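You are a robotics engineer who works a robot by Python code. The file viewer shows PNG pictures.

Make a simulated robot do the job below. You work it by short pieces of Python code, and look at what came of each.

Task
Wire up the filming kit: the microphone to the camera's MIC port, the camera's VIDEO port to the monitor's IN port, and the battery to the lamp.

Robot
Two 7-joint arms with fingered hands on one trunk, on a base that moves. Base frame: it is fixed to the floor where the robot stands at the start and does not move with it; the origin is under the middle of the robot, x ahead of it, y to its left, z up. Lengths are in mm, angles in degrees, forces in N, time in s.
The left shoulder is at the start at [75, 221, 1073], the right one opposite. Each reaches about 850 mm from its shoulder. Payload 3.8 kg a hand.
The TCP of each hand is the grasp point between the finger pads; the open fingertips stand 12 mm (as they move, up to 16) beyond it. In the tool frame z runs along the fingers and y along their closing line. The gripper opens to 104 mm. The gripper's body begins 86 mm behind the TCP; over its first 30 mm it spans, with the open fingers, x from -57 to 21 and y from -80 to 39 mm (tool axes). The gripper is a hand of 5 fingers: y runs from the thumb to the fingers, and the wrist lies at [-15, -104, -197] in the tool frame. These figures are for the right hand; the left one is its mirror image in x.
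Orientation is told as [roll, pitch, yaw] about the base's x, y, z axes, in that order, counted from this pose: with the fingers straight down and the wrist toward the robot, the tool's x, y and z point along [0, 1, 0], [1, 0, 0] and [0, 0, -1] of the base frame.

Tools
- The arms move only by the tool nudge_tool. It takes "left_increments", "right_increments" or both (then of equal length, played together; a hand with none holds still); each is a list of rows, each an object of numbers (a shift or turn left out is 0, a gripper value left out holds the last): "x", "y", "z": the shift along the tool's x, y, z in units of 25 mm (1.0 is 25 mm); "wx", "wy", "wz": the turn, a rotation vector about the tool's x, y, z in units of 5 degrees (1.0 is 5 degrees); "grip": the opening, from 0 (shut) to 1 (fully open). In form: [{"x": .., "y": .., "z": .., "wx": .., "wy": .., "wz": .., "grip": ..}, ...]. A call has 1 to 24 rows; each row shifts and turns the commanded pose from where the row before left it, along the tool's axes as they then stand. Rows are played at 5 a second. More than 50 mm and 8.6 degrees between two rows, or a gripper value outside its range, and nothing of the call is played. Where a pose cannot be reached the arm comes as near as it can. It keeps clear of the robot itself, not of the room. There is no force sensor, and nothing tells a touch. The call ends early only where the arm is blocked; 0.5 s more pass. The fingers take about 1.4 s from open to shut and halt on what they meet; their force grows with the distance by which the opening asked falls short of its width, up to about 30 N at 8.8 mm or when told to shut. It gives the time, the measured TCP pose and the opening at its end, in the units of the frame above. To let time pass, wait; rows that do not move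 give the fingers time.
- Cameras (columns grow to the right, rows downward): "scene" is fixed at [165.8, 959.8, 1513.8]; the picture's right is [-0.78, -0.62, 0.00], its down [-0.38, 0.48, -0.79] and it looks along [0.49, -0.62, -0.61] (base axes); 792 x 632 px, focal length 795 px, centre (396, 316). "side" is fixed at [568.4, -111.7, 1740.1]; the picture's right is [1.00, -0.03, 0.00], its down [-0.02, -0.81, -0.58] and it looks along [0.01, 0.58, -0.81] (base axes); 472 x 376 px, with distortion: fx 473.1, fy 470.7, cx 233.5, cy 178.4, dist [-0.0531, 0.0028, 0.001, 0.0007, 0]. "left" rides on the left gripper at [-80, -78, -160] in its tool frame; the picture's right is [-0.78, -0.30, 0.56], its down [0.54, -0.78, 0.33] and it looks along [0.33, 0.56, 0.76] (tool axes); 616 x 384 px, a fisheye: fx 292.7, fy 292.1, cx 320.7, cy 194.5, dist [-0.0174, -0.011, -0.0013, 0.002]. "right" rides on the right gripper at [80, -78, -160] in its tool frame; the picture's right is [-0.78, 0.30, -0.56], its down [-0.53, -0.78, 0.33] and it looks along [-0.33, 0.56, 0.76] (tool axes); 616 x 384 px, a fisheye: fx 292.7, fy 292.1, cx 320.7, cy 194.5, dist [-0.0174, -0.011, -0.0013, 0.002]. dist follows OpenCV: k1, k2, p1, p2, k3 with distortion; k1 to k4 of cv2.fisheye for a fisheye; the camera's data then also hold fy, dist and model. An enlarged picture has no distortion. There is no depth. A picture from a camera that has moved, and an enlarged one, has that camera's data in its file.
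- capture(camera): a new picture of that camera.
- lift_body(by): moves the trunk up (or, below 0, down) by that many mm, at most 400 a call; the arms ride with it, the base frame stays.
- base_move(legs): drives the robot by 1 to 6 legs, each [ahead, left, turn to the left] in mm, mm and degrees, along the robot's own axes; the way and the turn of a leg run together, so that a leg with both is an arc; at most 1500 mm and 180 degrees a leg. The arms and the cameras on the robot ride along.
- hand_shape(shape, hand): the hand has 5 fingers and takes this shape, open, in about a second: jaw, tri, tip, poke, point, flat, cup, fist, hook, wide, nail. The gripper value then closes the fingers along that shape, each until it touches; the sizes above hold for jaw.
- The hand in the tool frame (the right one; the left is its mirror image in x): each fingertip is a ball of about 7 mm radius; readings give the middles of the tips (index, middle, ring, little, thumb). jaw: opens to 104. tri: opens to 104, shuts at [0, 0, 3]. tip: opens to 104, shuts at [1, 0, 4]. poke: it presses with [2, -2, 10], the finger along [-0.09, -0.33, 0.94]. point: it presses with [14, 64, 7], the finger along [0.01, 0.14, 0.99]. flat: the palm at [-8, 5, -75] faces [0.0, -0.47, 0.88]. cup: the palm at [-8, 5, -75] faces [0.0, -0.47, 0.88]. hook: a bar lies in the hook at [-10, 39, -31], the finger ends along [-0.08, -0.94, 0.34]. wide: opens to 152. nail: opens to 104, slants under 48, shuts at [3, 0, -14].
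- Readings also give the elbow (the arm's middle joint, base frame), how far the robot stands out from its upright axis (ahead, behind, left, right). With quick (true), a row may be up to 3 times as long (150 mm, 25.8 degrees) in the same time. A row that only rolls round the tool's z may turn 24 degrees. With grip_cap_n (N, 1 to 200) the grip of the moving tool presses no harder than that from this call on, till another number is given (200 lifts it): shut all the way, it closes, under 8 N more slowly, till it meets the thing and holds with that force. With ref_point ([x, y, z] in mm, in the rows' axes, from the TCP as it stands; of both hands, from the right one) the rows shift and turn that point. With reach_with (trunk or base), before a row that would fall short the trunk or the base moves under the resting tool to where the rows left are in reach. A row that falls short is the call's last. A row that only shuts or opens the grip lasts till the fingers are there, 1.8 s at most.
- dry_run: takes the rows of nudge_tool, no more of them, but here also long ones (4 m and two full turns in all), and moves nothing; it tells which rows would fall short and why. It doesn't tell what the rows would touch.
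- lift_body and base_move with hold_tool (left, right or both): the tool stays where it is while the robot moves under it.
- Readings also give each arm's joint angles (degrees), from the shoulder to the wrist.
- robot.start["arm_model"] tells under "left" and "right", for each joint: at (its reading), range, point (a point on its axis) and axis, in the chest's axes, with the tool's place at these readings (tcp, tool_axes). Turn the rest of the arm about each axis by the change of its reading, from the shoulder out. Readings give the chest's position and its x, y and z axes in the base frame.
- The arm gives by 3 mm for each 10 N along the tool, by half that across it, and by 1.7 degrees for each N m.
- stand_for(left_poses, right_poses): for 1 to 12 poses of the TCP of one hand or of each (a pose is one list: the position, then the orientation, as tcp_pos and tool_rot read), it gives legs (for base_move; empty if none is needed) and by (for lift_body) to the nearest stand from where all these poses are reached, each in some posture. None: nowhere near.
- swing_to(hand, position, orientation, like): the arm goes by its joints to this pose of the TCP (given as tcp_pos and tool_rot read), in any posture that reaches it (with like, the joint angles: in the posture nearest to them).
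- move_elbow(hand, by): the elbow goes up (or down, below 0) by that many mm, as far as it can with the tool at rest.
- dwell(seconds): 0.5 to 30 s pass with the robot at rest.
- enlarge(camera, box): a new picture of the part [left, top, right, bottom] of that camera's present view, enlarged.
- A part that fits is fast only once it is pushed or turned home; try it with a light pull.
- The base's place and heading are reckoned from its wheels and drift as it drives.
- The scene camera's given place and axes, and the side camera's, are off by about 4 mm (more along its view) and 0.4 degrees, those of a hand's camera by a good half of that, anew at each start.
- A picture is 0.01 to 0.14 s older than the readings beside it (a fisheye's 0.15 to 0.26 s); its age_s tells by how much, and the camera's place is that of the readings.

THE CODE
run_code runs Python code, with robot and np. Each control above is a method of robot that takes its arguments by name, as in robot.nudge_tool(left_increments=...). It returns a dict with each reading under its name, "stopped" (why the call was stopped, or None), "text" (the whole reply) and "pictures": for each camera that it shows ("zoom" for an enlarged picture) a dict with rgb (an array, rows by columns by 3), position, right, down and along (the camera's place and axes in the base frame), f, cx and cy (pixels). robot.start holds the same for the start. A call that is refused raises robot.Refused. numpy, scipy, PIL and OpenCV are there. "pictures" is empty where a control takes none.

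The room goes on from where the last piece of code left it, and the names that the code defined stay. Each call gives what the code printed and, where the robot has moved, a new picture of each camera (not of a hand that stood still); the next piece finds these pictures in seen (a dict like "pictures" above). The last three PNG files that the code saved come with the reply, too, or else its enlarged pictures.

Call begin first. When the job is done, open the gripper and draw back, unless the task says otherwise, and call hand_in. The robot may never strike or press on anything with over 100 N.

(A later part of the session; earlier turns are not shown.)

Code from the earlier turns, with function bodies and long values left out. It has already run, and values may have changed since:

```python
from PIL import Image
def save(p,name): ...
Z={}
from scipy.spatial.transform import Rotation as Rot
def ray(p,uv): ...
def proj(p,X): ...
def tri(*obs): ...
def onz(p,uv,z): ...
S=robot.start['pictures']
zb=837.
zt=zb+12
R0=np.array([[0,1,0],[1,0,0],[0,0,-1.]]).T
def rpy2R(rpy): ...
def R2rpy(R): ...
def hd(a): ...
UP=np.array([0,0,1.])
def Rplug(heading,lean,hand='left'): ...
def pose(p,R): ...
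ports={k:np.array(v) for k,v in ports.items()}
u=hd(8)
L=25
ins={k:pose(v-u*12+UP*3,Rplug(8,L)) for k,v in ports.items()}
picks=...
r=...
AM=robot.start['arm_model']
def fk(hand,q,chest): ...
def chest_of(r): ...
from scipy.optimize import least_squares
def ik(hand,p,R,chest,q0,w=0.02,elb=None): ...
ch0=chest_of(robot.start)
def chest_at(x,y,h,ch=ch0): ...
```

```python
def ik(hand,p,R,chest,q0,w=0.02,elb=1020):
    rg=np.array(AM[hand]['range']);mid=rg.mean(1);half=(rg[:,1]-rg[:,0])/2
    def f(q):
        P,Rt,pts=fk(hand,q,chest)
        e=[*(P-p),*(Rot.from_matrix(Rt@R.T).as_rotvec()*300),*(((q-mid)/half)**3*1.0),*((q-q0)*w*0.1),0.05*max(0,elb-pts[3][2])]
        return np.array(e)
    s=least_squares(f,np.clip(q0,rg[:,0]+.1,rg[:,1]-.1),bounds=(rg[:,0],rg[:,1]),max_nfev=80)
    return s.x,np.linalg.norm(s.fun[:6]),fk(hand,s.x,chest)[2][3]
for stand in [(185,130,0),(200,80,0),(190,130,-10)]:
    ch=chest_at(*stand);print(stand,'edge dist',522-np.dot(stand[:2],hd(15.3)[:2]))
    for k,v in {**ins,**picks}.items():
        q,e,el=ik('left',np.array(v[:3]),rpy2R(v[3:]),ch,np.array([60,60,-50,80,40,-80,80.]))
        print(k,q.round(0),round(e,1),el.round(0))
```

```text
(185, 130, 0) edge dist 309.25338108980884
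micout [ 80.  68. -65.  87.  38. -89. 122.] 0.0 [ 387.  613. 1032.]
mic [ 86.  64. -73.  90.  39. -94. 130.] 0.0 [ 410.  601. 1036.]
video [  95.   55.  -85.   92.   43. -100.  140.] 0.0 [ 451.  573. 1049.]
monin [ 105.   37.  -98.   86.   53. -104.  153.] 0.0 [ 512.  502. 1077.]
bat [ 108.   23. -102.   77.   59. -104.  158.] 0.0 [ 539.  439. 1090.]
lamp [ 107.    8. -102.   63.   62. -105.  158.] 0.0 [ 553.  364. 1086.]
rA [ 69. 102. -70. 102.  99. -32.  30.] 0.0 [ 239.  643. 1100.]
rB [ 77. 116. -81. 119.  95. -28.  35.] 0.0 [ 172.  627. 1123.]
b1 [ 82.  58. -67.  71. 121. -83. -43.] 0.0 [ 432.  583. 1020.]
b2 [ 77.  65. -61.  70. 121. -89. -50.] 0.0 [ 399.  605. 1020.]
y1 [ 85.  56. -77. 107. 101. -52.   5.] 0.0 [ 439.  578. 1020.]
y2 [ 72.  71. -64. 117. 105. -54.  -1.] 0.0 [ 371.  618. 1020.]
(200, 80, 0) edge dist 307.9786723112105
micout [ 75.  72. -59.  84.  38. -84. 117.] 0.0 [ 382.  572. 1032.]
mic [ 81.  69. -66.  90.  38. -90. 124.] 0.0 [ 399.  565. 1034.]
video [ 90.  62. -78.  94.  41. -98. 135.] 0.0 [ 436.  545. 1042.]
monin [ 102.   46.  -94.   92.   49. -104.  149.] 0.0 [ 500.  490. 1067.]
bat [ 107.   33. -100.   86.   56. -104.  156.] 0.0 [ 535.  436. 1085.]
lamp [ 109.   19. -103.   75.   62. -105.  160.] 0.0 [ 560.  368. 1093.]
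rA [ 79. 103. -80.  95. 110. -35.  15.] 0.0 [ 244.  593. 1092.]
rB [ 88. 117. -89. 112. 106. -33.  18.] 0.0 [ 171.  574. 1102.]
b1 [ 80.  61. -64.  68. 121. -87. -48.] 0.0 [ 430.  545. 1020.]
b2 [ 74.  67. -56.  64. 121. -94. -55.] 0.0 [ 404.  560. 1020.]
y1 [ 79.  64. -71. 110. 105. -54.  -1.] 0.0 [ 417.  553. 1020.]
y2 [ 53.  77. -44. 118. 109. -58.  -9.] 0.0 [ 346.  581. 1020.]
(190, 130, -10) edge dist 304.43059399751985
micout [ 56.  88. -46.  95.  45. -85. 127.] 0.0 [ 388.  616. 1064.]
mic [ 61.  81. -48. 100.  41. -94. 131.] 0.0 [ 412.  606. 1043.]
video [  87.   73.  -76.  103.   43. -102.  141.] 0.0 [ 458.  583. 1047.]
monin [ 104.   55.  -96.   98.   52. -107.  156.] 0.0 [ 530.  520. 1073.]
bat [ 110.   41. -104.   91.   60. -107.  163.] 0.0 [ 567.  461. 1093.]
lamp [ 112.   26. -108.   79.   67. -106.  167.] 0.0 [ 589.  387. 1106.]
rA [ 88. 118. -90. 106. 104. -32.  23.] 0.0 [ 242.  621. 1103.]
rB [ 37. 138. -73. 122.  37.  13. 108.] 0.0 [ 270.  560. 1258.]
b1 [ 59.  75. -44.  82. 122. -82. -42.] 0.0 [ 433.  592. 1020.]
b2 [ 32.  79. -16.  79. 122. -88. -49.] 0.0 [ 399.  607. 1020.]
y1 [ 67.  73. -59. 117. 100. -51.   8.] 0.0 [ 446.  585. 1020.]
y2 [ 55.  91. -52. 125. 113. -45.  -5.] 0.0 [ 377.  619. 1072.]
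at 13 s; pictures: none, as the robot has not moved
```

```python
ST={}
def upd(r):
    for k,v in r.items():
        if k not in('pictures','text'): ST[k]=v
    if r.get('stopped'): print('STOPPED',r['stopped'])
    return r
r=upd(robot.base_move(legs=[[186,110,0]]))
print(r['text'])
```

```text
clock: 15.7
left_tcp_pos: [516.0, 560.0, 1147.7]
left_tool_rot: [-0.1, 0.0, 0.0]
left_finger_gap: 11.0
left_shape: tip
left_fingertips: [[-1.6, 13.5, 3.7], [9.0, -4.2, -46.2], [24.3, -7.3, -55.8], [36.1, -8.6, -62.6], [0.1, -13.6, 2.8]]
left_joint angles: [-6.9, 81.1, 82.8, 113.1, 95.7, -115.2, 15.8]
left_elbow: [263.6, 626.1, 1055.6]
right_tcp_pos: [651.8, 140.2, 1164.5]
right_tool_rot: [-0.1, 0.0, 0.0]
right_finger_gap: 103.8
right_shape: jaw
right_fingertips: [[6.3, 58.0, 3.5], [-11.1, 58.4, 3.5], [-28.1, 58.5, 0.2], [-43.1, 57.4, -19.2], [0.5, -58.5, 2.5]]
right_joint angles: [123.7, 14.0, -61.3, 94.0, -105.8, 114.8, -107.5]
right_elbow: [532.5, -154.2, 1190.7]
trunk travel left (down, up): [-159.0, 297.0]
robot x, y, heading: [190.0, 110.7, -0.3]
stands out: [538.0, 368.0, 572.0, 363.0]
chest position: [226.3, 112.6, 1082.5]
chest axes: [[0.9734, 0.0005, -0.229], [-0.0005, 1.0, 0.0], [0.229, 0.0001, 0.9734]]
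at 16 s; pictures: scene, right, left, side
```

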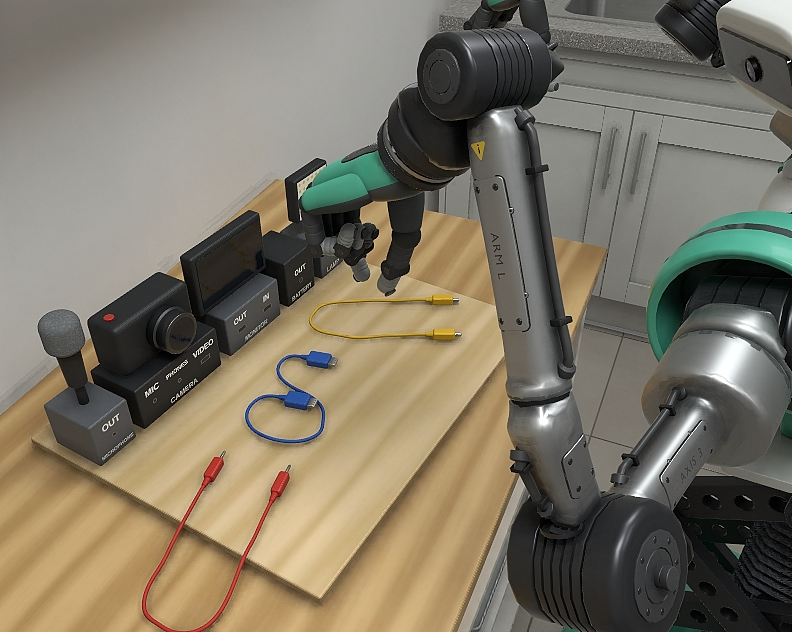

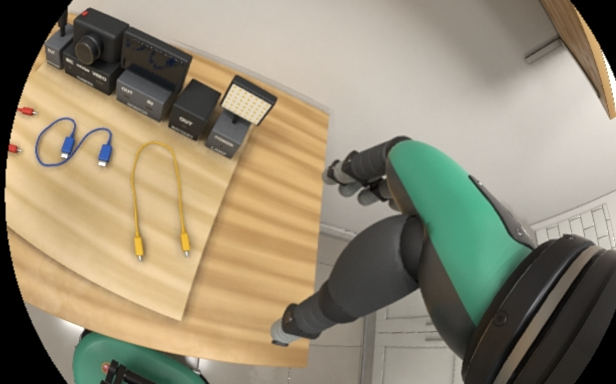

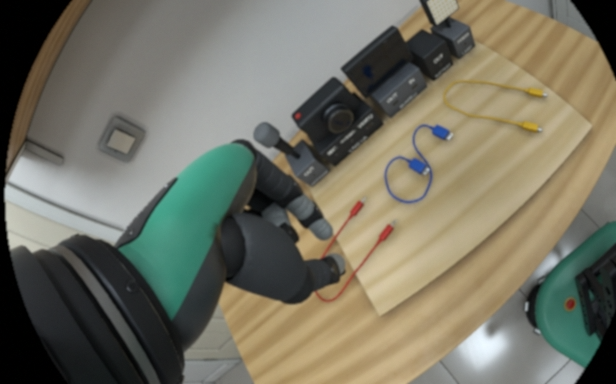

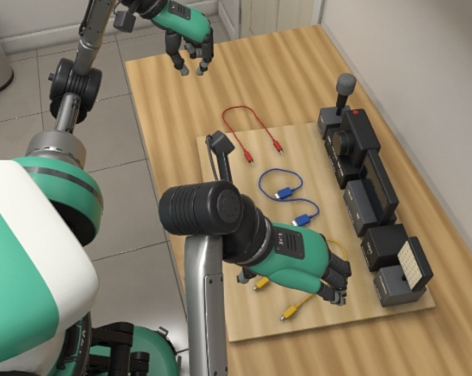

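```python
def cur(hand): return np.array(ST[hand+'_tcp_pos'],float),rpy2R(ST[hand+'_tool_rot'])
def rows_between(p0,R0_,p1,R1,smm=25,sdeg=6):
    rv=Rot.from_matrix(R0_.T@R1).as_rotvec()
    n=int(max(1,np.ceil(np.linalg.norm(p1-p0)/smm-1e-6),np.ceil(np.degrees(np.linalg.norm(rv))/sdeg-1e-6)))
    rows=[];R=R0_.copy();dR=Rot.from_rotvec(rv/n).as_matrix();w=np.degrees(rv/n)/5
    for i in range(n):
        d=R.T@((p1-p0)/n)/25
        rows.append(dict(x=float(d[0]),y=float(d[1]),z=float(d[2]),wx=float(w[0]),wy=float(w[1]),wz=float(w[2])))
        R=R@dR
    return rows
def path_rows(hand,wps,smm=25,sdeg=6):
    p,R=cur(hand);rows=[]
    for p1,R1 in wps:
        p1=p if p1 is None else np.array(p1,float);R1=R if R1 is None else R1
        rows+=rows_between(p,R,p1,R1,smm,sdeg);p,R=p1,R1
    return rows
def play(hand,rows,**kw):
    for i in range(0,len(rows),24):
        r=upd(robot.nudge_tool(**{hand+'_increments':rows[i:i+24]},**kw))
        if r.get('stopped') or 'short' in r['text']:
            print(r['text']);break
    return r
def go(hand,wps,smm=25,sdeg=6,**kw):
    r=play(hand,path_rows(hand,wps,smm,sdeg),**kw);show(hand);return r
def show(hand):
    print(hand,ST[hand+'_tcp_pos'],ST[hand+'_tool_rot'],'gap',ST[hand+'_finger_gap'],'q',ST[hand+'_joint angles'],'elb',ST[hand+'_elbow'])
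def dry(hand,wps):
    r=robot.dry_run(**{hand+'_increments':path_rows(hand,wps,1000,60)});print(r['text']);return r
def zoom(cam,X=None,half=40,uv=None,asp=None):
    W,H={'scene':(792,632),'side':(472,376),'left':(616,384),'right':(616,384)}[cam]
    if uv is None: uv=proj(campose(cam),X)
    hw=half;hh=half*H/W
    b=[uv[0]-hw,uv[1]-hh,uv[0]+hw,uv[1]+hh]
    dx=max(0,-b[0])-max(0,b[2]-W);dy=max(0,-b[1])-max(0,b[3]-H)
    b=[int(round(b[0]+dx)),int(round(b[1]+dy)),int(round(b[2]+dx)),int(round(b[3]+dy))]
    return robot.enlarge(camera=cam,box=b)['pictures']['zoom']
CAMT={}
for h in('left','right'):
    p,R=np.array(robot.start[h+'_tcp_pos']),rpy2R(robot.start[h+'_tool_rot']);c=S[h]
    CAMT[h]={'position':R.T@(c['position']-p),**{k:R.T@c[k] for k in('right','down','along')}}
print(CAMT)
def campose(cam,pR=None):
    if cam in('scene','side'): return S[cam]
    p,R=cur(cam) if pR is None else pR
    c=dict(S[cam]);c['position']=p+R@CAMT[cam]['position']
    for k in('right','down','along'): c[k]=R@CAMT[cam][k]
    return c
def info(p): print({a:(b if a!='rgb' else b.shape) for a,b in p.items()})
dry('left',[([692,620,960],Rplug(-66,L))])
z1=zoom('left',[660,600,843],55);info(z1)
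z2=zoom('right',[830,450,867],70);info(z2)
```

```text
{'left': {'position': array([ -80.48,  -80.1 , -158.16]), 'right': array([-0.77, -0.3 ,  0.56]), 'down': array([ 0.54, -0.78,  0.33]), 'along': array([0.33, 0.56, 0.76])}, 'right': {'position': array([  80.62,  -75.5 , -157.64]), 'right': array([-0.78,  0.3 , -0.56]), 'down': array([-0.53, -0.78,  0.33]), 'along': array([-0.33,  0.56,  0.76])}}
every row is in reach
left fingertips at the last pose, as now bent (base frame): [[705.0, 623.0, 958.0], [677.0, 644.0, 1000.0], [667.0, 660.0, 1001.0], [661.0, 671.0, 1002.0], [680.0, 614.0, 958.0]]
{'position': array([ 437.7,  479.9, 1307.8]), 'right': array([-0.3 , -0.78, -0.56]), 'down': array([-0.78,  0.54, -0.33]), 'along': array([ 0.56,  0.33, -0.76]), 'f': 1534.6, 'cx': 3.3, 'cy': 167.2, 'age_s': 0.187, 'rgb': (616, 616, 3)}
{'position': array([ 574.6,  220.3, 1323.4]), 'right': array([ 0.3 , -0.78,  0.56]), 'down': array([-0.78, -0.54, -0.33]), 'along': array([ 0.56, -0.33, -0.76]), 'f': 538.6, 'cx': 875.7, 'cy': 582.3, 'age_s': 0.181, 'rgb': (616, 616, 3)}
at 16 s; pictures: scene, side, 035_zoom.png, 036_zoom.png
```

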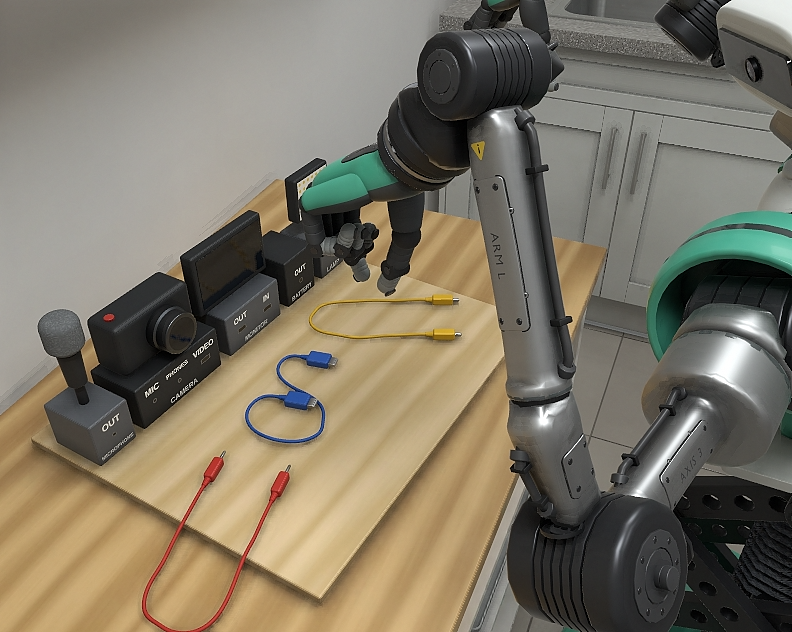

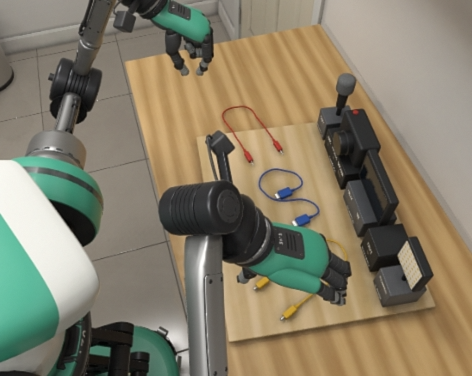

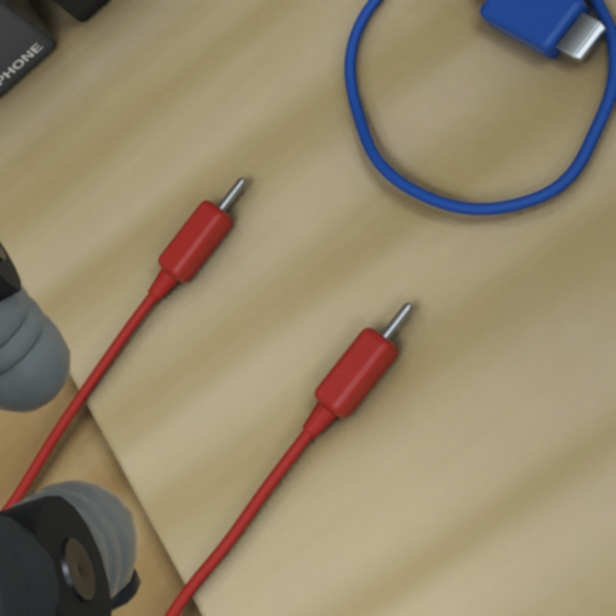

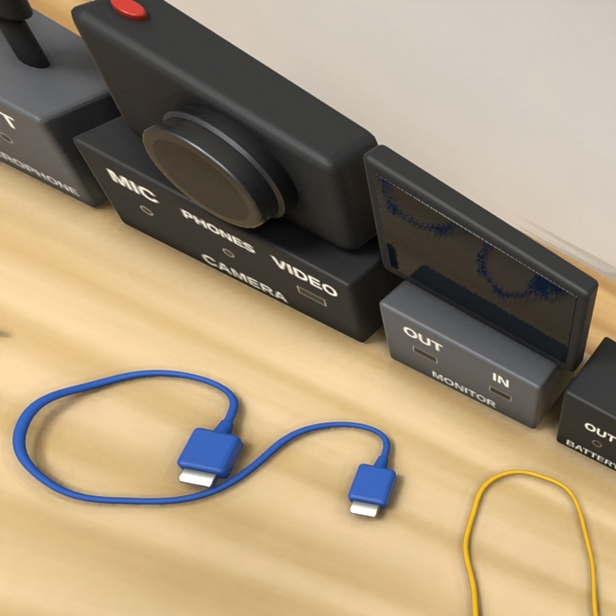

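```python
for h in('left','right'):
    p,R=cur(h);c=seen[h] if h in seen else None
CAMT['left']['position']=np.array([-80,-78,-160.]);CAMT['right']['position']=np.array([80,-78,-160.])
print('redA tip',tri((z1,(244,180)),(Z['r'],(264,156))),'redB tip',tri((z1,(411,304)),(Z['r'],(693,248))))
r=go('left',[([692,620,1000],Rplug(-66,L)),([692,620,950],None)])
r=upd(robot.nudge_tool(left_increments=[{'grip':0.3}]));print(r['text'])
z3=zoom('left',[692,620,843],55);info(z3)
print(campose('left')['position'])
```

```text
redA tip (array([705.52, 595.61, 847.7 ]), array([3.34, 3.34])) redB tip (array([634.14, 564.69, 846.72]), array([3.54, 3.54]))
left [692.8, 620.0, 949.5] [-24.7, -0.2, 24.2] gap 10.9 q [-18.1, 73.7, 50.3, 100.1, 84.4, -66.8, 29.6] elb [246.8, 621.5, 1016.9]
clock: 19.5
left_tcp_pos: [692.9, 620.3, 949.1]
left_tool_rot: [-24.7, -0.2, 24.2]
left_finger_gap: 29.1
left_shape: tip
left_fingertips: [[0.3, 22.6, 3.4], [9.0, -4.2, -46.2], [24.3, -7.3, -55.8], [36.1, -8.6, -62.6], [-0.3, -23.1, 2.9]]
left_joint angles: [-18.1, 73.7, 50.2, 100.0, 84.4, -66.7, 29.6]
left_elbow: [246.8, 621.5, 1016.9]
right_tcp_pos: [652.2, 140.4, 1164.2]
right_tool_rot: [-0.1, 0.0, 0.0]
right_finger_gap: 103.8
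right_shape: jaw
right_fingertips: [[6.3, 58.0, 3.5], [-11.1, 58.4, 3.5], [-28.1, 58.5, 0.2], [-43.1, 57.4, -19.2], [0.5, -58.5, 2.5]]
right_joint angles: [122.8, 14.3, -61.7, 94.6, -106.0, 114.3, -107.3]
right_elbow: [532.0, -153.7, 1188.8]
left joints allow a turn about the tool's z of: [60.0, -140.0]
trunk travel left (down, up): [-163.0, 293.0]
robot x, y, heading: [189.9, 110.6, -0.3]
stands out: [545.0, 368.0, 601.0, 363.0]
chest position: [225.9, 112.4, 1085.8]
chest axes: [[0.9748, 0.0004, -0.223], [-0.0005, 1.0, -0.0001], [0.223, 0.0002, 0.9748]]
{'position': array([ 623. ,  582.4, 1127.9]), 'right': array([ 0.11, -0.98, -0.18]), 'down': array([-0.85, -0.  , -0.53]), 'along': array([ 0.51,  0.22, -0.83]), 'f': 1492.0, 'cx': 168.7, 'cy': -203.9, 'age_s': 0.192, 'rgb': (616, 616, 3)}
[ 623.57  582.76 1127.62]
at 20 s; pictures: scene, left, side, 040_zoom.png
```

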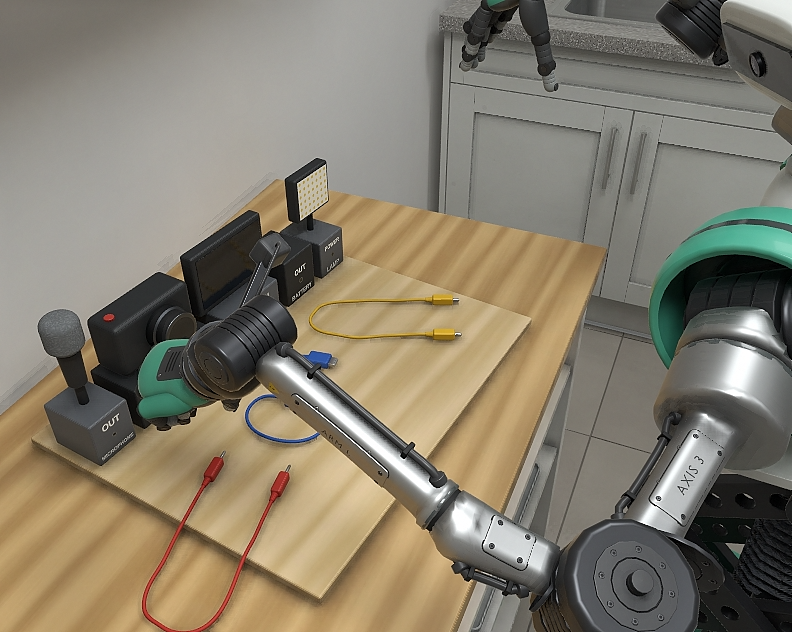

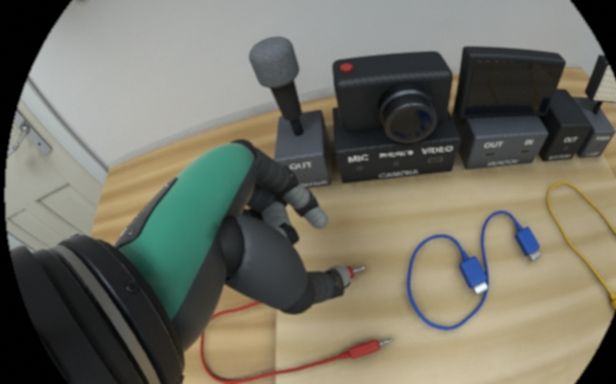

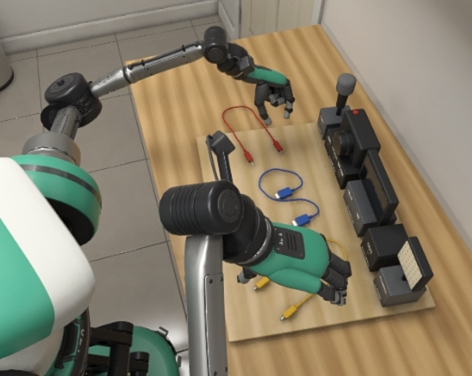

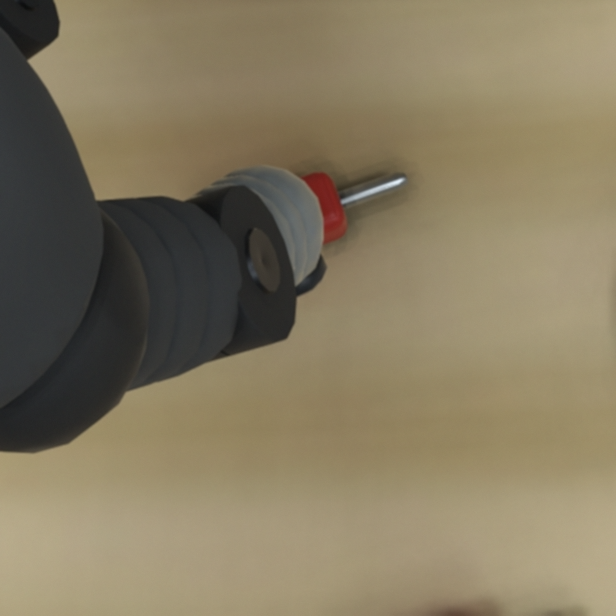

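```python
za=zoom('left',uv=(345,160),half=65);zb_=zoom('left',uv=(475,155),half=65);zc=zoom('left',uv=(370,335),half=45)
for z in(za,zb_,zc):
    print({k:proj(z,v).round(0) for k,v in ports.items()})
```

```text
{'micout': array([129., 405.]), 'mic': array([386., 374.]), 'video': array([768., 328.]), 'monin': array([1364.,  253.]), 'bat': array([1769.,  202.]), 'lamp': array([2222.,  147.])}
{'micout': array([-330.,  424.]), 'mic': array([-152.,  402.]), 'video': array([113., 371.]), 'monin': array([526., 318.]), 'bat': array([807., 283.]), 'lamp': array([1121.,  245.])}
{'micout': array([-103., -694.]), 'mic': array([ 223., -733.]), 'video': array([ 707., -791.]), 'monin': array([1462., -887.]), 'bat': array([1977., -951.]), 'lamp': array([ 2550., -1020.])}
at 20 s; pictures: 042_zoom.png, 043_zoom.png, 044_zoom.png
```

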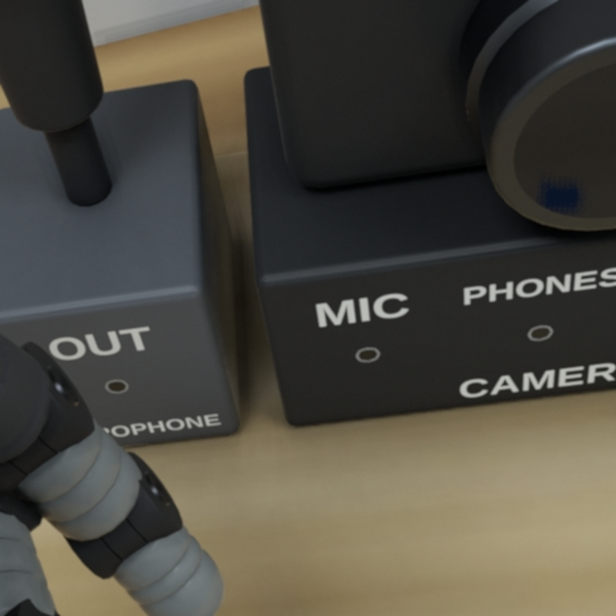

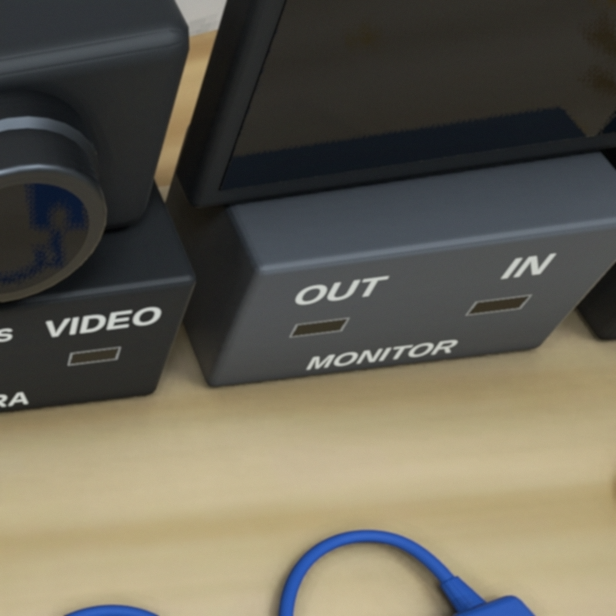

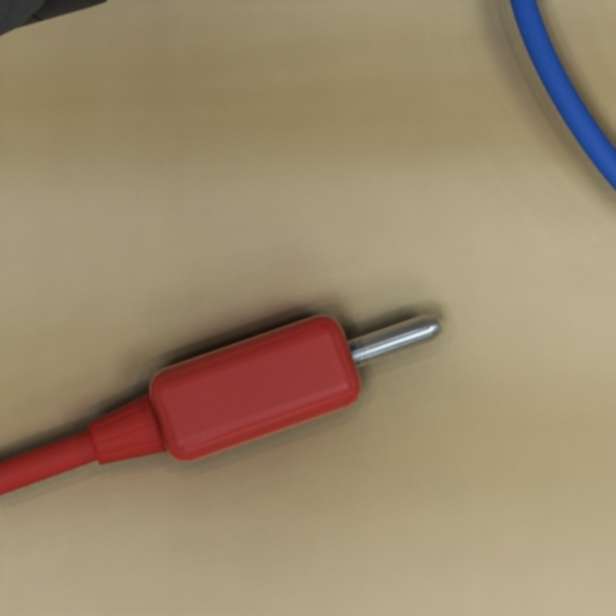

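```python
u=hd(8);v=hd(98)
FIST=np.array([[x,y,z] for x in(-58,28) for y in(-52,41) for z in(-129,-12)]+[[80,-78,-160]])
def obs_pose(T,C,pix,roll):
    c=campose('right',(np.zeros(3),np.eye(3)))
    o,dt=ray(c,pix)
    d=(T-C)/np.linalg.norm(T-C)
    # frame in tool: dt, picture-up
    def fr(a,b):
        b=b-a*(a@b);b/=np.linalg.norm(b);return np.array([a,b,np.cross(a,b)]).T
    R=Rot.from_rotvec(d*np.radians(roll)).as_matrix()@fr(d,UP)@fr(dt,-c['down']).T
    return C-R@o,R
ch=chest_of(ST)
T=np.array([808,636,868.]);C=np.array([650,190,985.])
for pix in[(200,130),(300,80),(170,200)]:
  for roll in range(-90,91,30):
    p,R=obs_pose(T,C,pix,roll)
    q,e,el=ik('right',p,R,ch,np.array(ST['right_joint angles']),elb=1000)
    P=p+FIST@R.T;w=p+R@np.array([-15,-104,-197])
    print(pix,roll,p.round(0),R2rpy(R).round(0),'minz',P[:,2].min().round(0),'face',((ports['bat']-P)@u).min().round(0),'wrist',w.round(0),q.round(0),round(e),el.round(0))
```

```text
(200, 130) -90 [ 778.  334. 1018.] [-65. -21. 117.] minz 981.0 face 37.0 wrist [ 682.  139. 1071.] [ 108.   16.  -97.   89. -158.    2. -166.] 0 [ 552. -163. 1098.]
(200, 130) -60 [800. 314. 973.] [-38. -38.  96.] minz 935.0 face 14.0 wrist [ 709.  121. 1038.] [ 103.   17.  -97.   84. -145.    1. -153.] 0 [ 552. -167. 1075.]
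(200, 130) -30 [797. 301. 921.] [ -0. -43.  63.] minz 894.0 face -3.0 wrist [715. 108. 995.] [  97.   19.  -96.   83. -134.    3. -141.] 0 [ 549. -174. 1044.]
(200, 130) 0 [768. 300. 875.] [ 34. -32.  35.] minz 829.0 face 19.0 wrist [698. 102. 953.] [  87.   20.  -90.   85. -130.    8. -124.] 0 [ 538. -182.  999.]
(200, 130) 30 [723. 309. 848.] [ 56. -11.  19.] minz 797.0 face 68.0 wrist [664. 107. 922.] [  87.   21.  -96.   91. -154.   11.  -70.] 0 [ 535. -188.  996.]
(200, 130) 60 [672. 326. 847.] [73. 13. 12.] minz 788.0 face 116.0 wrist [621. 119. 913.] [  87.   21. -100.   98. -162.   15.  -31.] 0 [ 535. -188.  996.]
(200, 130) 90 [629. 348. 873.] [89. 38. 12.] minz 802.0 face 158.0 wrist [581. 137. 926.] [  88.   20. -100.  104. -160.   19.   -2.] 0 [ 537. -182.  997.]
(300, 80) -90 [804. 307. 956.] [-51.  -8. 102.] minz 935.0 face 18.0 wrist [ 689.  158. 1077.] [ 131.    4. -124.   84. -141.    4. -151.] 0 [ 532. -105. 1198.]
(300, 80) -60 [791. 297. 903.] [-23. -20.  88.] minz 885.0 face 11.0 wrist [ 721.  138. 1043.] [ 130.    1. -133.   78. -135.  -10. -124.] 0 [ 535.  -91. 1191.]
(300, 80) -30 [755. 299. 862.] [  8. -24.  68.] minz 844.0 face 30.0 wrist [730. 122. 996.] [ 104.   16. -104.   86.  -90.   14. -172.] 34 [ 554. -159. 1075.]
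(300, 80) 0 [705. 312. 843.] [ 39. -18.  50.] minz 801.0 face 49.0 wrist [714. 115. 948.] [  74.   16.  -73.   83.  -89.   34. -172.] 18 [ 523. -160.  947.]
(300, 80) 30 [654. 332. 851.] [65. -5. 37.] minz 800.0 face 90.0 wrist [678. 119. 913.] [  79.   18.  -87.   85.  -54.   21. -172.] 0 [ 527. -170.  961.]
(300, 80) 60 [616. 354. 885.] [88. 13. 31.] minz 820.0 face 134.0 wrist [631. 132. 899.] [  80.   19.  -93.   92.  -23.    9. -172.] 0 [ 527. -174.  963.]
(300, 80) 90 [602. 373. 935.] [113.  31.  34.] minz 825.0 face 164.0 wrist [586. 151. 911.] [  73.   18.  -87.  100. -162.    1.   -9.] 0 [ 514. -170.  935.]
(170, 200) -90 [ 743.  355. 1034.] [-69. -26. 131.] minz 985.0 face 55.0 wrist [ 695.  139. 1065.] [ 107.   15.  -97.   85. -154.  -15. -169.] 0 [ 554. -158. 1094.]
(170, 200) -60 [ 780.  334. 1006.] [-45. -49. 109.] minz 959.0 face 24.0 wrist [ 717.  121. 1027.] [  98.   16.  -92.   81. -144.  -13. -158.] 0 [ 552. -163. 1051.]
(170, 200) -30 [796. 317. 962.] [  2. -57.  63.] minz 923.0 face -1.0 wrist [717. 109. 981.] [  86.   18.  -84.   81. -129.   -6. -155.] 0 [ 541. -169.  998.]
(170, 200) 0 [789. 307. 913.] [ 43. -43.  24.] minz 855.0 face 2.0 wrist [694. 106. 940.] [  71.   17.  -72.   84. -164.    6. -107.] 0 [ 514. -170.  934.]
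(170, 200) 30 [759. 307. 873.] [ 62. -19.   6.] minz 813.0 face 42.0 wrist [655. 113. 913.] [  61.   17.  -67.   91. -164.   19.  -88.] 1 [ 486. -169.  894.]
(170, 200) 60 [714. 317. 852.] [73.  8. -2.] minz 794.0 face 93.0 wrist [610. 128. 910.] [  58.   18.  -69.   98. -164.   32.  -60.] 1 [ 474. -171.  881.]
(170, 200) 90 [667. 335. 855.] [81. 36. -6.] minz 786.0 face 134.0 wrist [572. 147. 929.] [  86.   19.  -98.  105. -164.   36.    1.] 0 [ 536. -175.  988.]
at 20 s; pictures: none, as the robot has not moved
```

```python
C=np.array([585,190,985.])
p,R=obs_pose(T,C,(200,125),-45)
q,e,el=ik('right',p,R,ch,np.array([100,18,-96,85,-140,3,-147.]),elb=1050)
P=p+FIST@R.T
print(p,R2rpy(R),q,e,el,P[:,2].min(),((ports['bat']-P)@u).min())
pobs,Robs=p,R
upd(robot.hand_shape(shape='fist',hand='right'))
dry('right',[(pobs+[-50,-60,170],Robs),(pobs,Robs)])
```

```text
[751.36 284.98 947.76] [-20.46 -42.49  72.82] [  88.18   25.32  -83.99  102.61 -164.     22.62 -133.08] 0.34200731692733216 [ 533.03 -207.   1009.99] 913.7084125605624 55.263018833918274
every row is in reach
right fingertips at the last pose, as now bent (base frame): [[716.0, 256.0, 982.0], [731.0, 248.0, 982.0], [740.0, 236.0, 987.0], [750.0, 229.0, 993.0], [729.0, 301.0, 971.0]]
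at 21 s; pictures: scene, right, side
```

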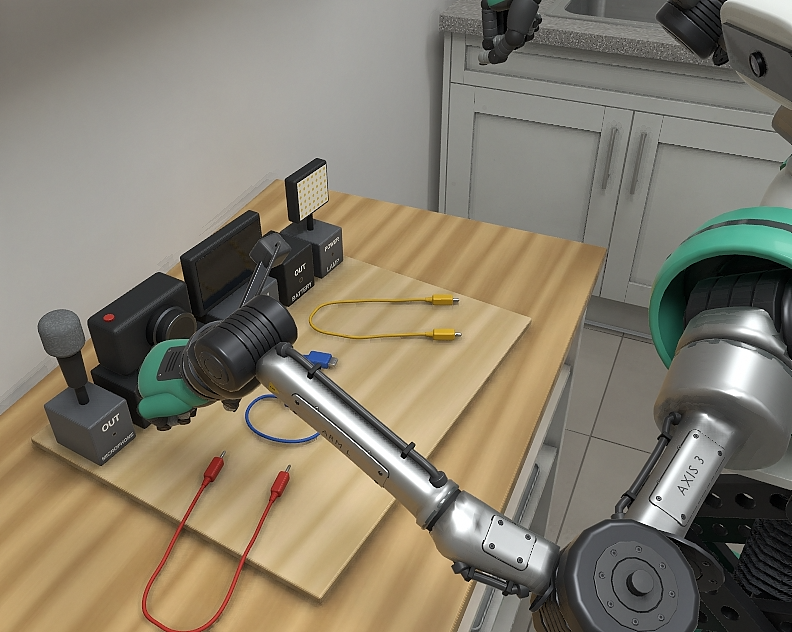

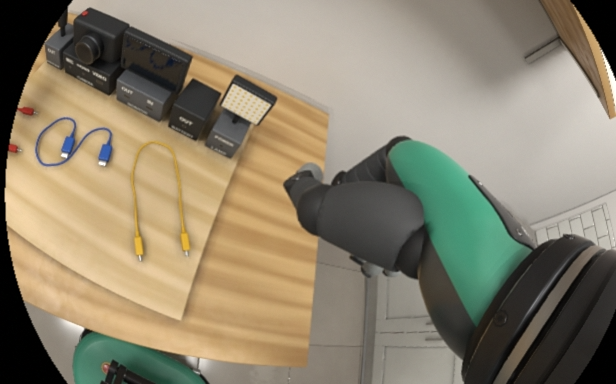

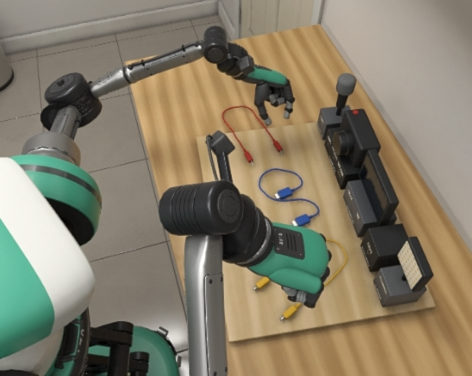

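```python
go('right',[(pobs+[-50,-60,170],Robs),(pobs,Robs)],smm=30)
show('left')
zr1=zoom('right',T,40);zr2=zoom('right',[660,600,843],40);zr3=zoom('right',[830,455,867],60)
```

```text
right [755.0, 286.4, 948.4] [-20.7, -42.6, 72.9] gap 95.9 q [80.1, 23.8, -75.6, 101.9, -156.3, 24.3, -148.4] elb [524.6, -200.2, 978.9]
left [692.8, 620.2, 949.4] [-24.7, -0.2, 24.2] gap 29.1 q [-18.4, 73.8, 50.3, 100.0, 84.4, -66.5, 29.6] elb [251.3, 618.8, 1020.0]
at 26 s; pictures: scene, right, side, 049_zoom.png, 050_zoom.png, 051_zoom.png
```

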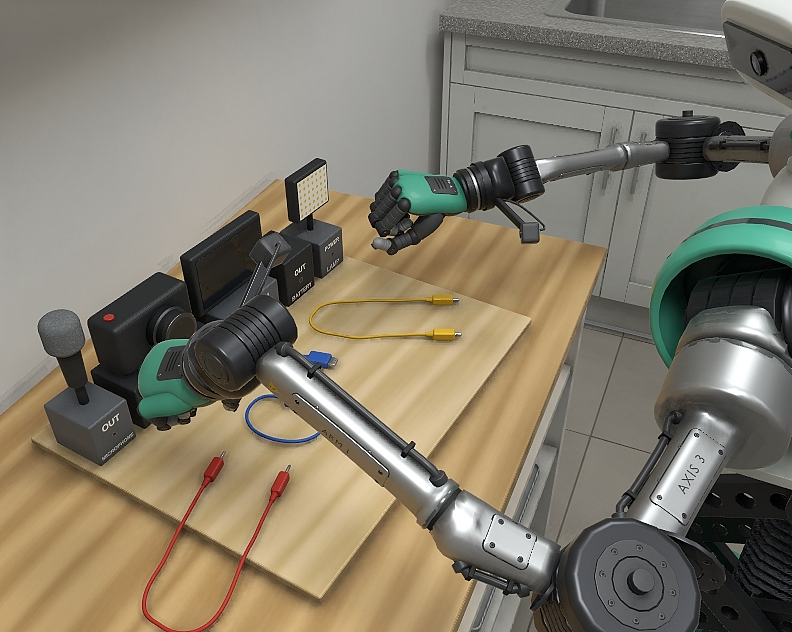

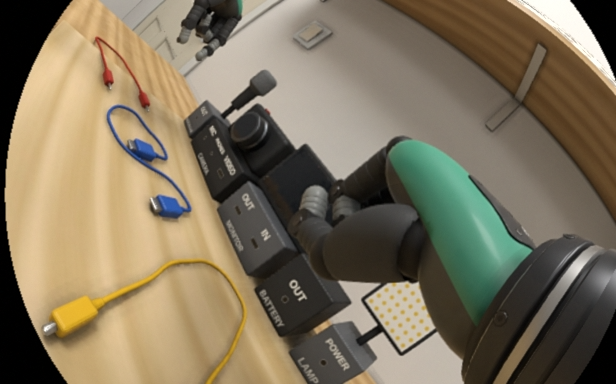

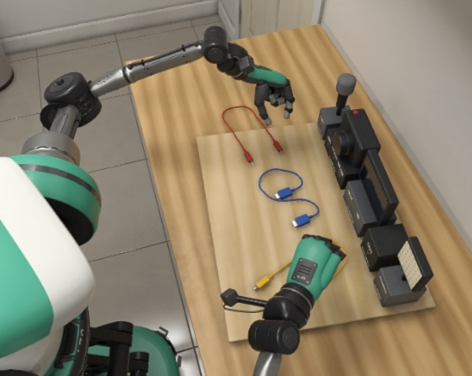

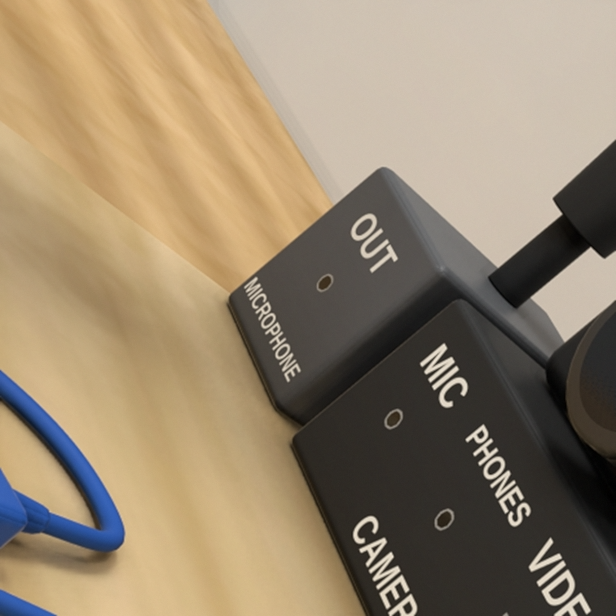

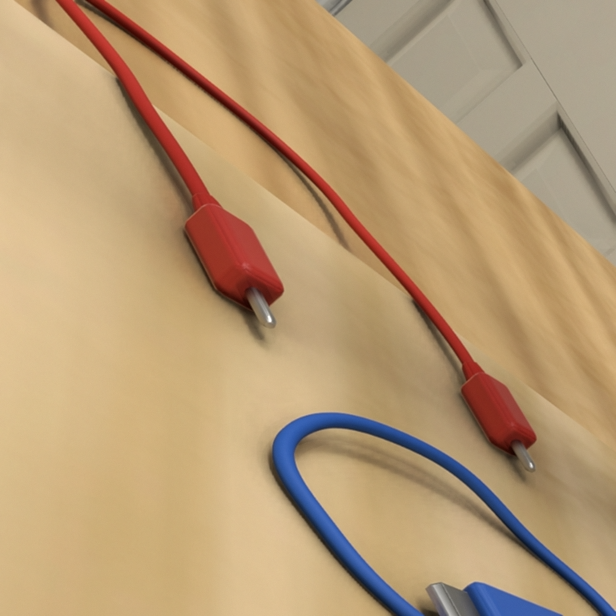

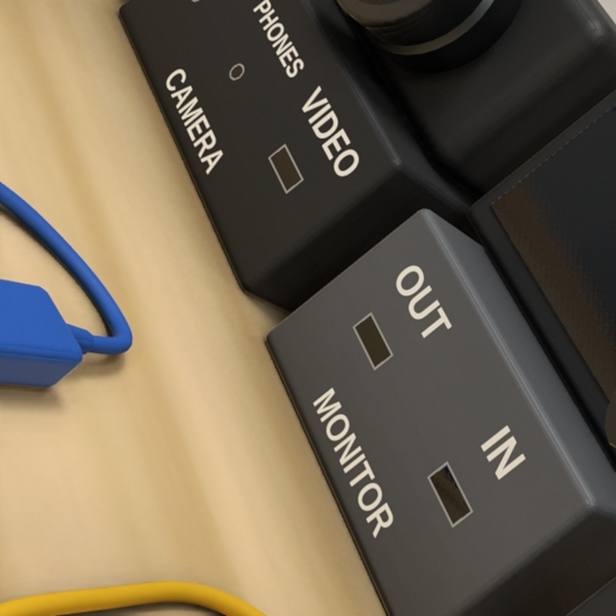

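```python
OBS=[]
def add(cam,p,shot,**pts):
    for k,uv in pts.items(): OBS.append((cam,p,shot,k,np.array(uv,float)))
add('scene',Z['a'],'s',micout=(335,411),mic=(494,279),phones=(591.5,198),video=(694,114.5))
add('scene',Z['f'],'s',video=(123.5,504),monout=(412,265.5),monin=(612,101))
add('scene',Z['b'],'s',bat=(479,236),lamp=(603,133))
add('scene',Z['r'],'s',rA=(265,156),rB=(693,248))
add('side',Z['sa'],'d',micout=(340,101),mic=(360,158),phones=(374,196),video=(390,243),rA=(229.5,187.5),rB=(146,219.5))
add('side',Z['sb'],'d',monout=(346,113),monin=(367,174),bat=(401,266))
add('side',Z['sc'],'d',lamp=(322,197))
add('left',z1,'l0',rA=(244,179),rB=(411,304))
add('left',z3,'l1',rA=(406,177));add('left',zc,'l1',rB=(439,323))
add('left',za,'l1',micout=(117,386.5),mic=(367.5,355),phones=(540,333))
add('left',zb_,'l1',video=(94,356),monout=(319,327.5),monin=(499,305))
add('right',z2,'r0',mic=(146.5,210),phones=(228.5,253),video=(311.5,296),monout=(425,354.5),monin=(500,393),bat=(597,443))
add('right',zr1,'r1',micout=(325,283),mic=(393.5,419),phones=(444,519))
add('right',zr2,'r1',rA=(532,470),rB=(273,326))
add('right',zr3,'r1',phones=(237,71.5),video=(286,168.5),monout=(373.5,341),monin=(450.5,494.5))
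def corr(p,e):
    Rc=np.array([p['right'],p['down'],p['along']]).T
    U_,_,Vt=np.linalg.svd(Rc);Rc=U_@Vt
    q=dict(p);q['position']=p['position']+Rc@e[:3]
    Rn=Rc@Rot.from_rotvec(np.radians(e[3:])).as_matrix()
    q['right'],q['down'],q['along']=Rn.T
    return q
CE={};PT={}
def bundle(verbose=True):
    cams=['scene','side','left','right'];names=sorted({o[3] for o in OBS});shots=sorted({o[2] for o in OBS if o[0] in('left','right')})
    X0=np.array([tri(*[(o[1],o[4]) for o in OBS if o[3]==n])[0] for n in names])
    def un(x): return dict(zip(cams,x[:24].reshape(4,6))),dict(zip(shots,x[24:24+6*len(shots)].reshape(-1,6))),dict(zip(names,x[24+6*len(shots):].reshape(-1,3)))
    def f(x):
        ce,se,X=un(x);e=[]
        for cam,p,sh,k,uv in OBS:
            e+=list((proj(corr(p,ce[cam]+se.get(sh,0)),X[k])-uv)/(1.5 if k[0]=='r' and k[1] in 'AB' else 1.0))
        for c in cams: e+=list(ce[c]/(np.array([6,6,8,.5,.5,.5]) if c in('scene','side') else np.array([1.5,1.5,2.5,.2,.2,.2])))
        for s in shots: e+=list(se[s]/np.array([.5,.5,.5,.07,.07,.07]))
        return np.array(e)
    s=least_squares(f,np.r_[np.zeros(24+6*len(shots)),X0.ravel()])
    ce,se,X=un(s.x);CE.update(ce);PT.update(X)
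    if verbose:
        for k in ce: print(k,ce[k])
        for k in se: print(k,se[k])
        for k in X: print(k,X[k])
        print('rms',np.sqrt(np.mean(s.fun[:2*len(OBS)]**2)),'max',np.abs(s.fun[:2*len(OBS)]).max())
bundle()
P=np.array([PT[k] for k in['micout','mic','phones','video','monout','monin','bat','lamp']])
a=np.polyfit(P[:,1],P[:,0],1);print('row heading',np.degrees(np.arctan(-a[0])),P[:,0]-np.polyval(a,P[:,1]))
```

```text
scene [-4.59  3.9  -8.67  0.25 -0.18  0.08]
side [ 3.02 -0.59  1.36 -0.08  0.17  0.02]
left [ 1.03 -0.03 -0.93 -0.03 -0.08 -0.06]
right [-0.48 -0.09  2.55 -0.01 -0.11  0.05]
l0 [-0.1   0.05  0.03 -0.01 -0.02  0.  ]
l1 [ 0.21 -0.05 -0.07  0.    0.01 -0.01]
r0 [ 0.11  0.08  0.02 -0.01  0.01  0.01]
r1 [-0.16 -0.09  0.09  0.01 -0.02 -0.  ]
bat [860.88 318.86 864.03]
lamp [871.53 239.63 864.2 ]
mic [821.56 608.92 863.21]
micout [813.   672.19 863.18]
monin [850.53 395.89 863.37]
monout [843.26 449.45 863.47]
phones [827.05 567.27 863.45]
rA [713.92 598.6  839.78]
rB [640.49 567.27 839.76]
video [833.41 520.69 863.46]
rms 0.33020424723243896 max 0.8011965106057488
row heading 7.721590535439301 [ 0.04  0.03 -0.13 -0.09  0.11  0.11  0.01 -0.08]
at 26 s; pictures: none, as the robot has not moved
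```

```python
def C_(p):
    pos=np.array(p['position'])
    cam=min(['scene','side'],key=lambda c:np.linalg.norm(pos-S[c]['position']))
    if np.linalg.norm(pos-S[cam]['position'])<1: return corr(p,CE[cam])
    return corr(p,CE[p['cam']])
_zoom=zoom
def zoom(cam,X=None,half=40,uv=None):
    if uv is None: uv=proj(corr(campose(cam),CE[cam]),X)
    z=_zoom(cam,None,half,uv);z['cam']=cam;return z
for z in(z1,z3,za,zb_,zc): z['cam']='left'
for z in(z2,zr1,zr2,zr3): z['cam']='right'
from PIL import ImageDraw
def boxpts(tip,d,upv,pin,ln,w,h):
    s=np.cross(upv,d);s/=np.linalg.norm(s);upv=np.cross(d,s)
    return np.array([tip-d*(pin+a)+s*b*w/2+upv*c*h/2 for a in(0,ln) for b in(-1,1) for c in(-1,1)])
EDG=[(0,1),(0,2),(1,3),(2,3),(4,5),(4,6),(5,7),(6,7),(0,4),(1,5),(2,6),(3,7)]
def overlay(z,name,segs=(),pts=(),scale=1):
    im=Image.fromarray(z['rgb']);im=im.resize((im.width*scale,im.height*scale),Image.BICUBIC);dr=ImageDraw.Draw(im);c=C_(z)
    for a,b in segs: dr.line([tuple(proj(c,a)*scale),tuple(proj(c,b)*scale)],fill=(0,255,0))
    for a in pts:
        x,y=proj(c,a)*scale;dr.line([x-4,y,x+4,y],fill=(0,255,255));dr.line([x,y-4,x,y+4],fill=(0,255,255))
    im.save(name)
def plugsegs(tip,d,upv=UP,pin=14,ln=30,w=12,h=12):
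    B=boxpts(tip,d,upv,pin,ln,w,h);return [(B[i],B[j]) for i,j in EDG]+[(tip,tip-d*pin)]
relA=tri((C_(Z['r']),(122,388)),(C_(z1),(154,296)));relB=tri((C_(Z['r']),(568,489)),(C_(z1),(309,432)),(C_(zc),(94,446)))
for t,rl in((PT['rA'],relA),(PT['rB'],relB)):
    d=t-rl[0];print(rl,np.linalg.norm(d),np.degrees(np.arctan2(d[1],d[0])))
dA=PT['rA']-relA[0];hA=np.degrees(np.arctan2(dA[1],dA[0]));dB=PT['rB']-relB[0];hB=np.degrees(np.arctan2(dB[1],dB[0]))
sg=plugsegs(PT['rA'],hd(hA))+plugsegs(PT['rB'],hd(hB))
overlay(Z['r'],'o1.png',sg);overlay(zc,'o2.png',sg);overlay(zr2,'o3.png',sg)
```

```text
(array([693.98, 647.82, 838.45]), array([0.11, 0.11])) 53.11993471696418 -67.95303641379262
(array([619.65, 616.82, 839.41]), array([0.32, 0.57, 0.53])) 53.76155648214017 -67.19068498424382
at 26 s; pictures: o1.png, o2.png, o3.png
```

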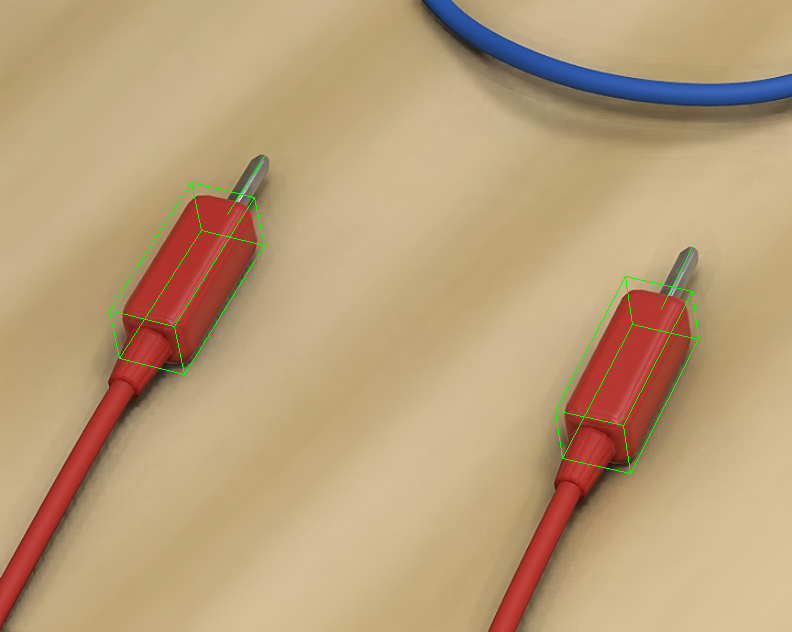

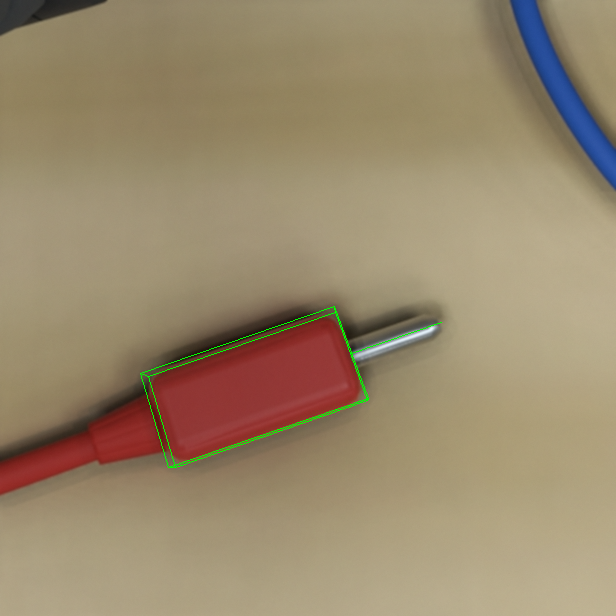

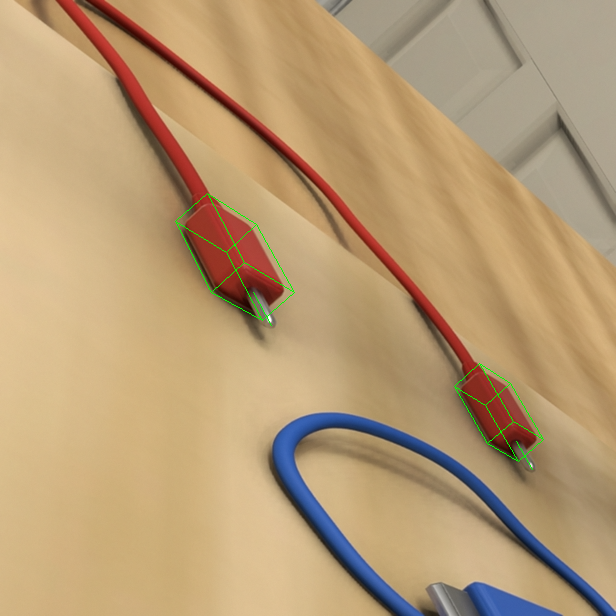

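```python
PIN=np.array([0,0,3.2])
RA=Rplug(hA,L);gA=PT['rA']-hd(hA)*31;gA[2]=841.7
pA=gA-RA@PIN
go('left',[(pA+[0,0,50],RA)]);go('left',[(pA+[0,0,12],RA)],smm=10)
print(pA)
def tips(hand='left'):
    p,R=cur(hand);return np.array(ST[hand+'_fingertips'])@R.T+p
print(tips())
def ball(c,X,r,n=24):
    d=X-c['position'];d/=np.linalg.norm(d);a=np.cross(d,UP);a/=np.linalg.norm(a);b=np.cross(d,a)
    P=[X+r*(a*np.cos(t)+b*np.sin(t)) for t in np.linspace(0,2*np.pi,n+1)]
    return list(zip(P[:-1],P[1:]))
w1=zoom('right',gA+[0,0,8],26);w2=zoom('left',gA+[0,0,8],55);w3=zoom('scene',gA,60)
for i,w in enumerate((w1,w2,w3)):
    overlay(w,f'o{i}.png',ball(w,tips()[0],7)+ball(w,tips()[4],7),[gA])
```

```text
left [700.8, 629.9, 895.9] [-25.0, 0.3, 21.9] gap 29.1 q [-18.5, 73.7, 42.2, 95.4, 87.6, -58.7, 22.6] elb [249.5, 619.8, 1012.7]
left [701.7, 628.9, 858.1] [-25.4, -0.2, 21.7] gap 29.1 q [-18.7, 72.1, 37.3, 94.9, 87.1, -53.1, 20.8] elb [245.5, 618.3, 1005.7]
[701.77 628.58 844.6 ]
[[723.15 636.16 854.98]
 [687.34 653.26 895.96]
 [677.82 668.78 898.06]
 [671.59 680.92 899.13]
 [680.81 618.95 855.53]]
at 29 s; pictures: scene, left, side, o0.png, o1.png, o2.png
```

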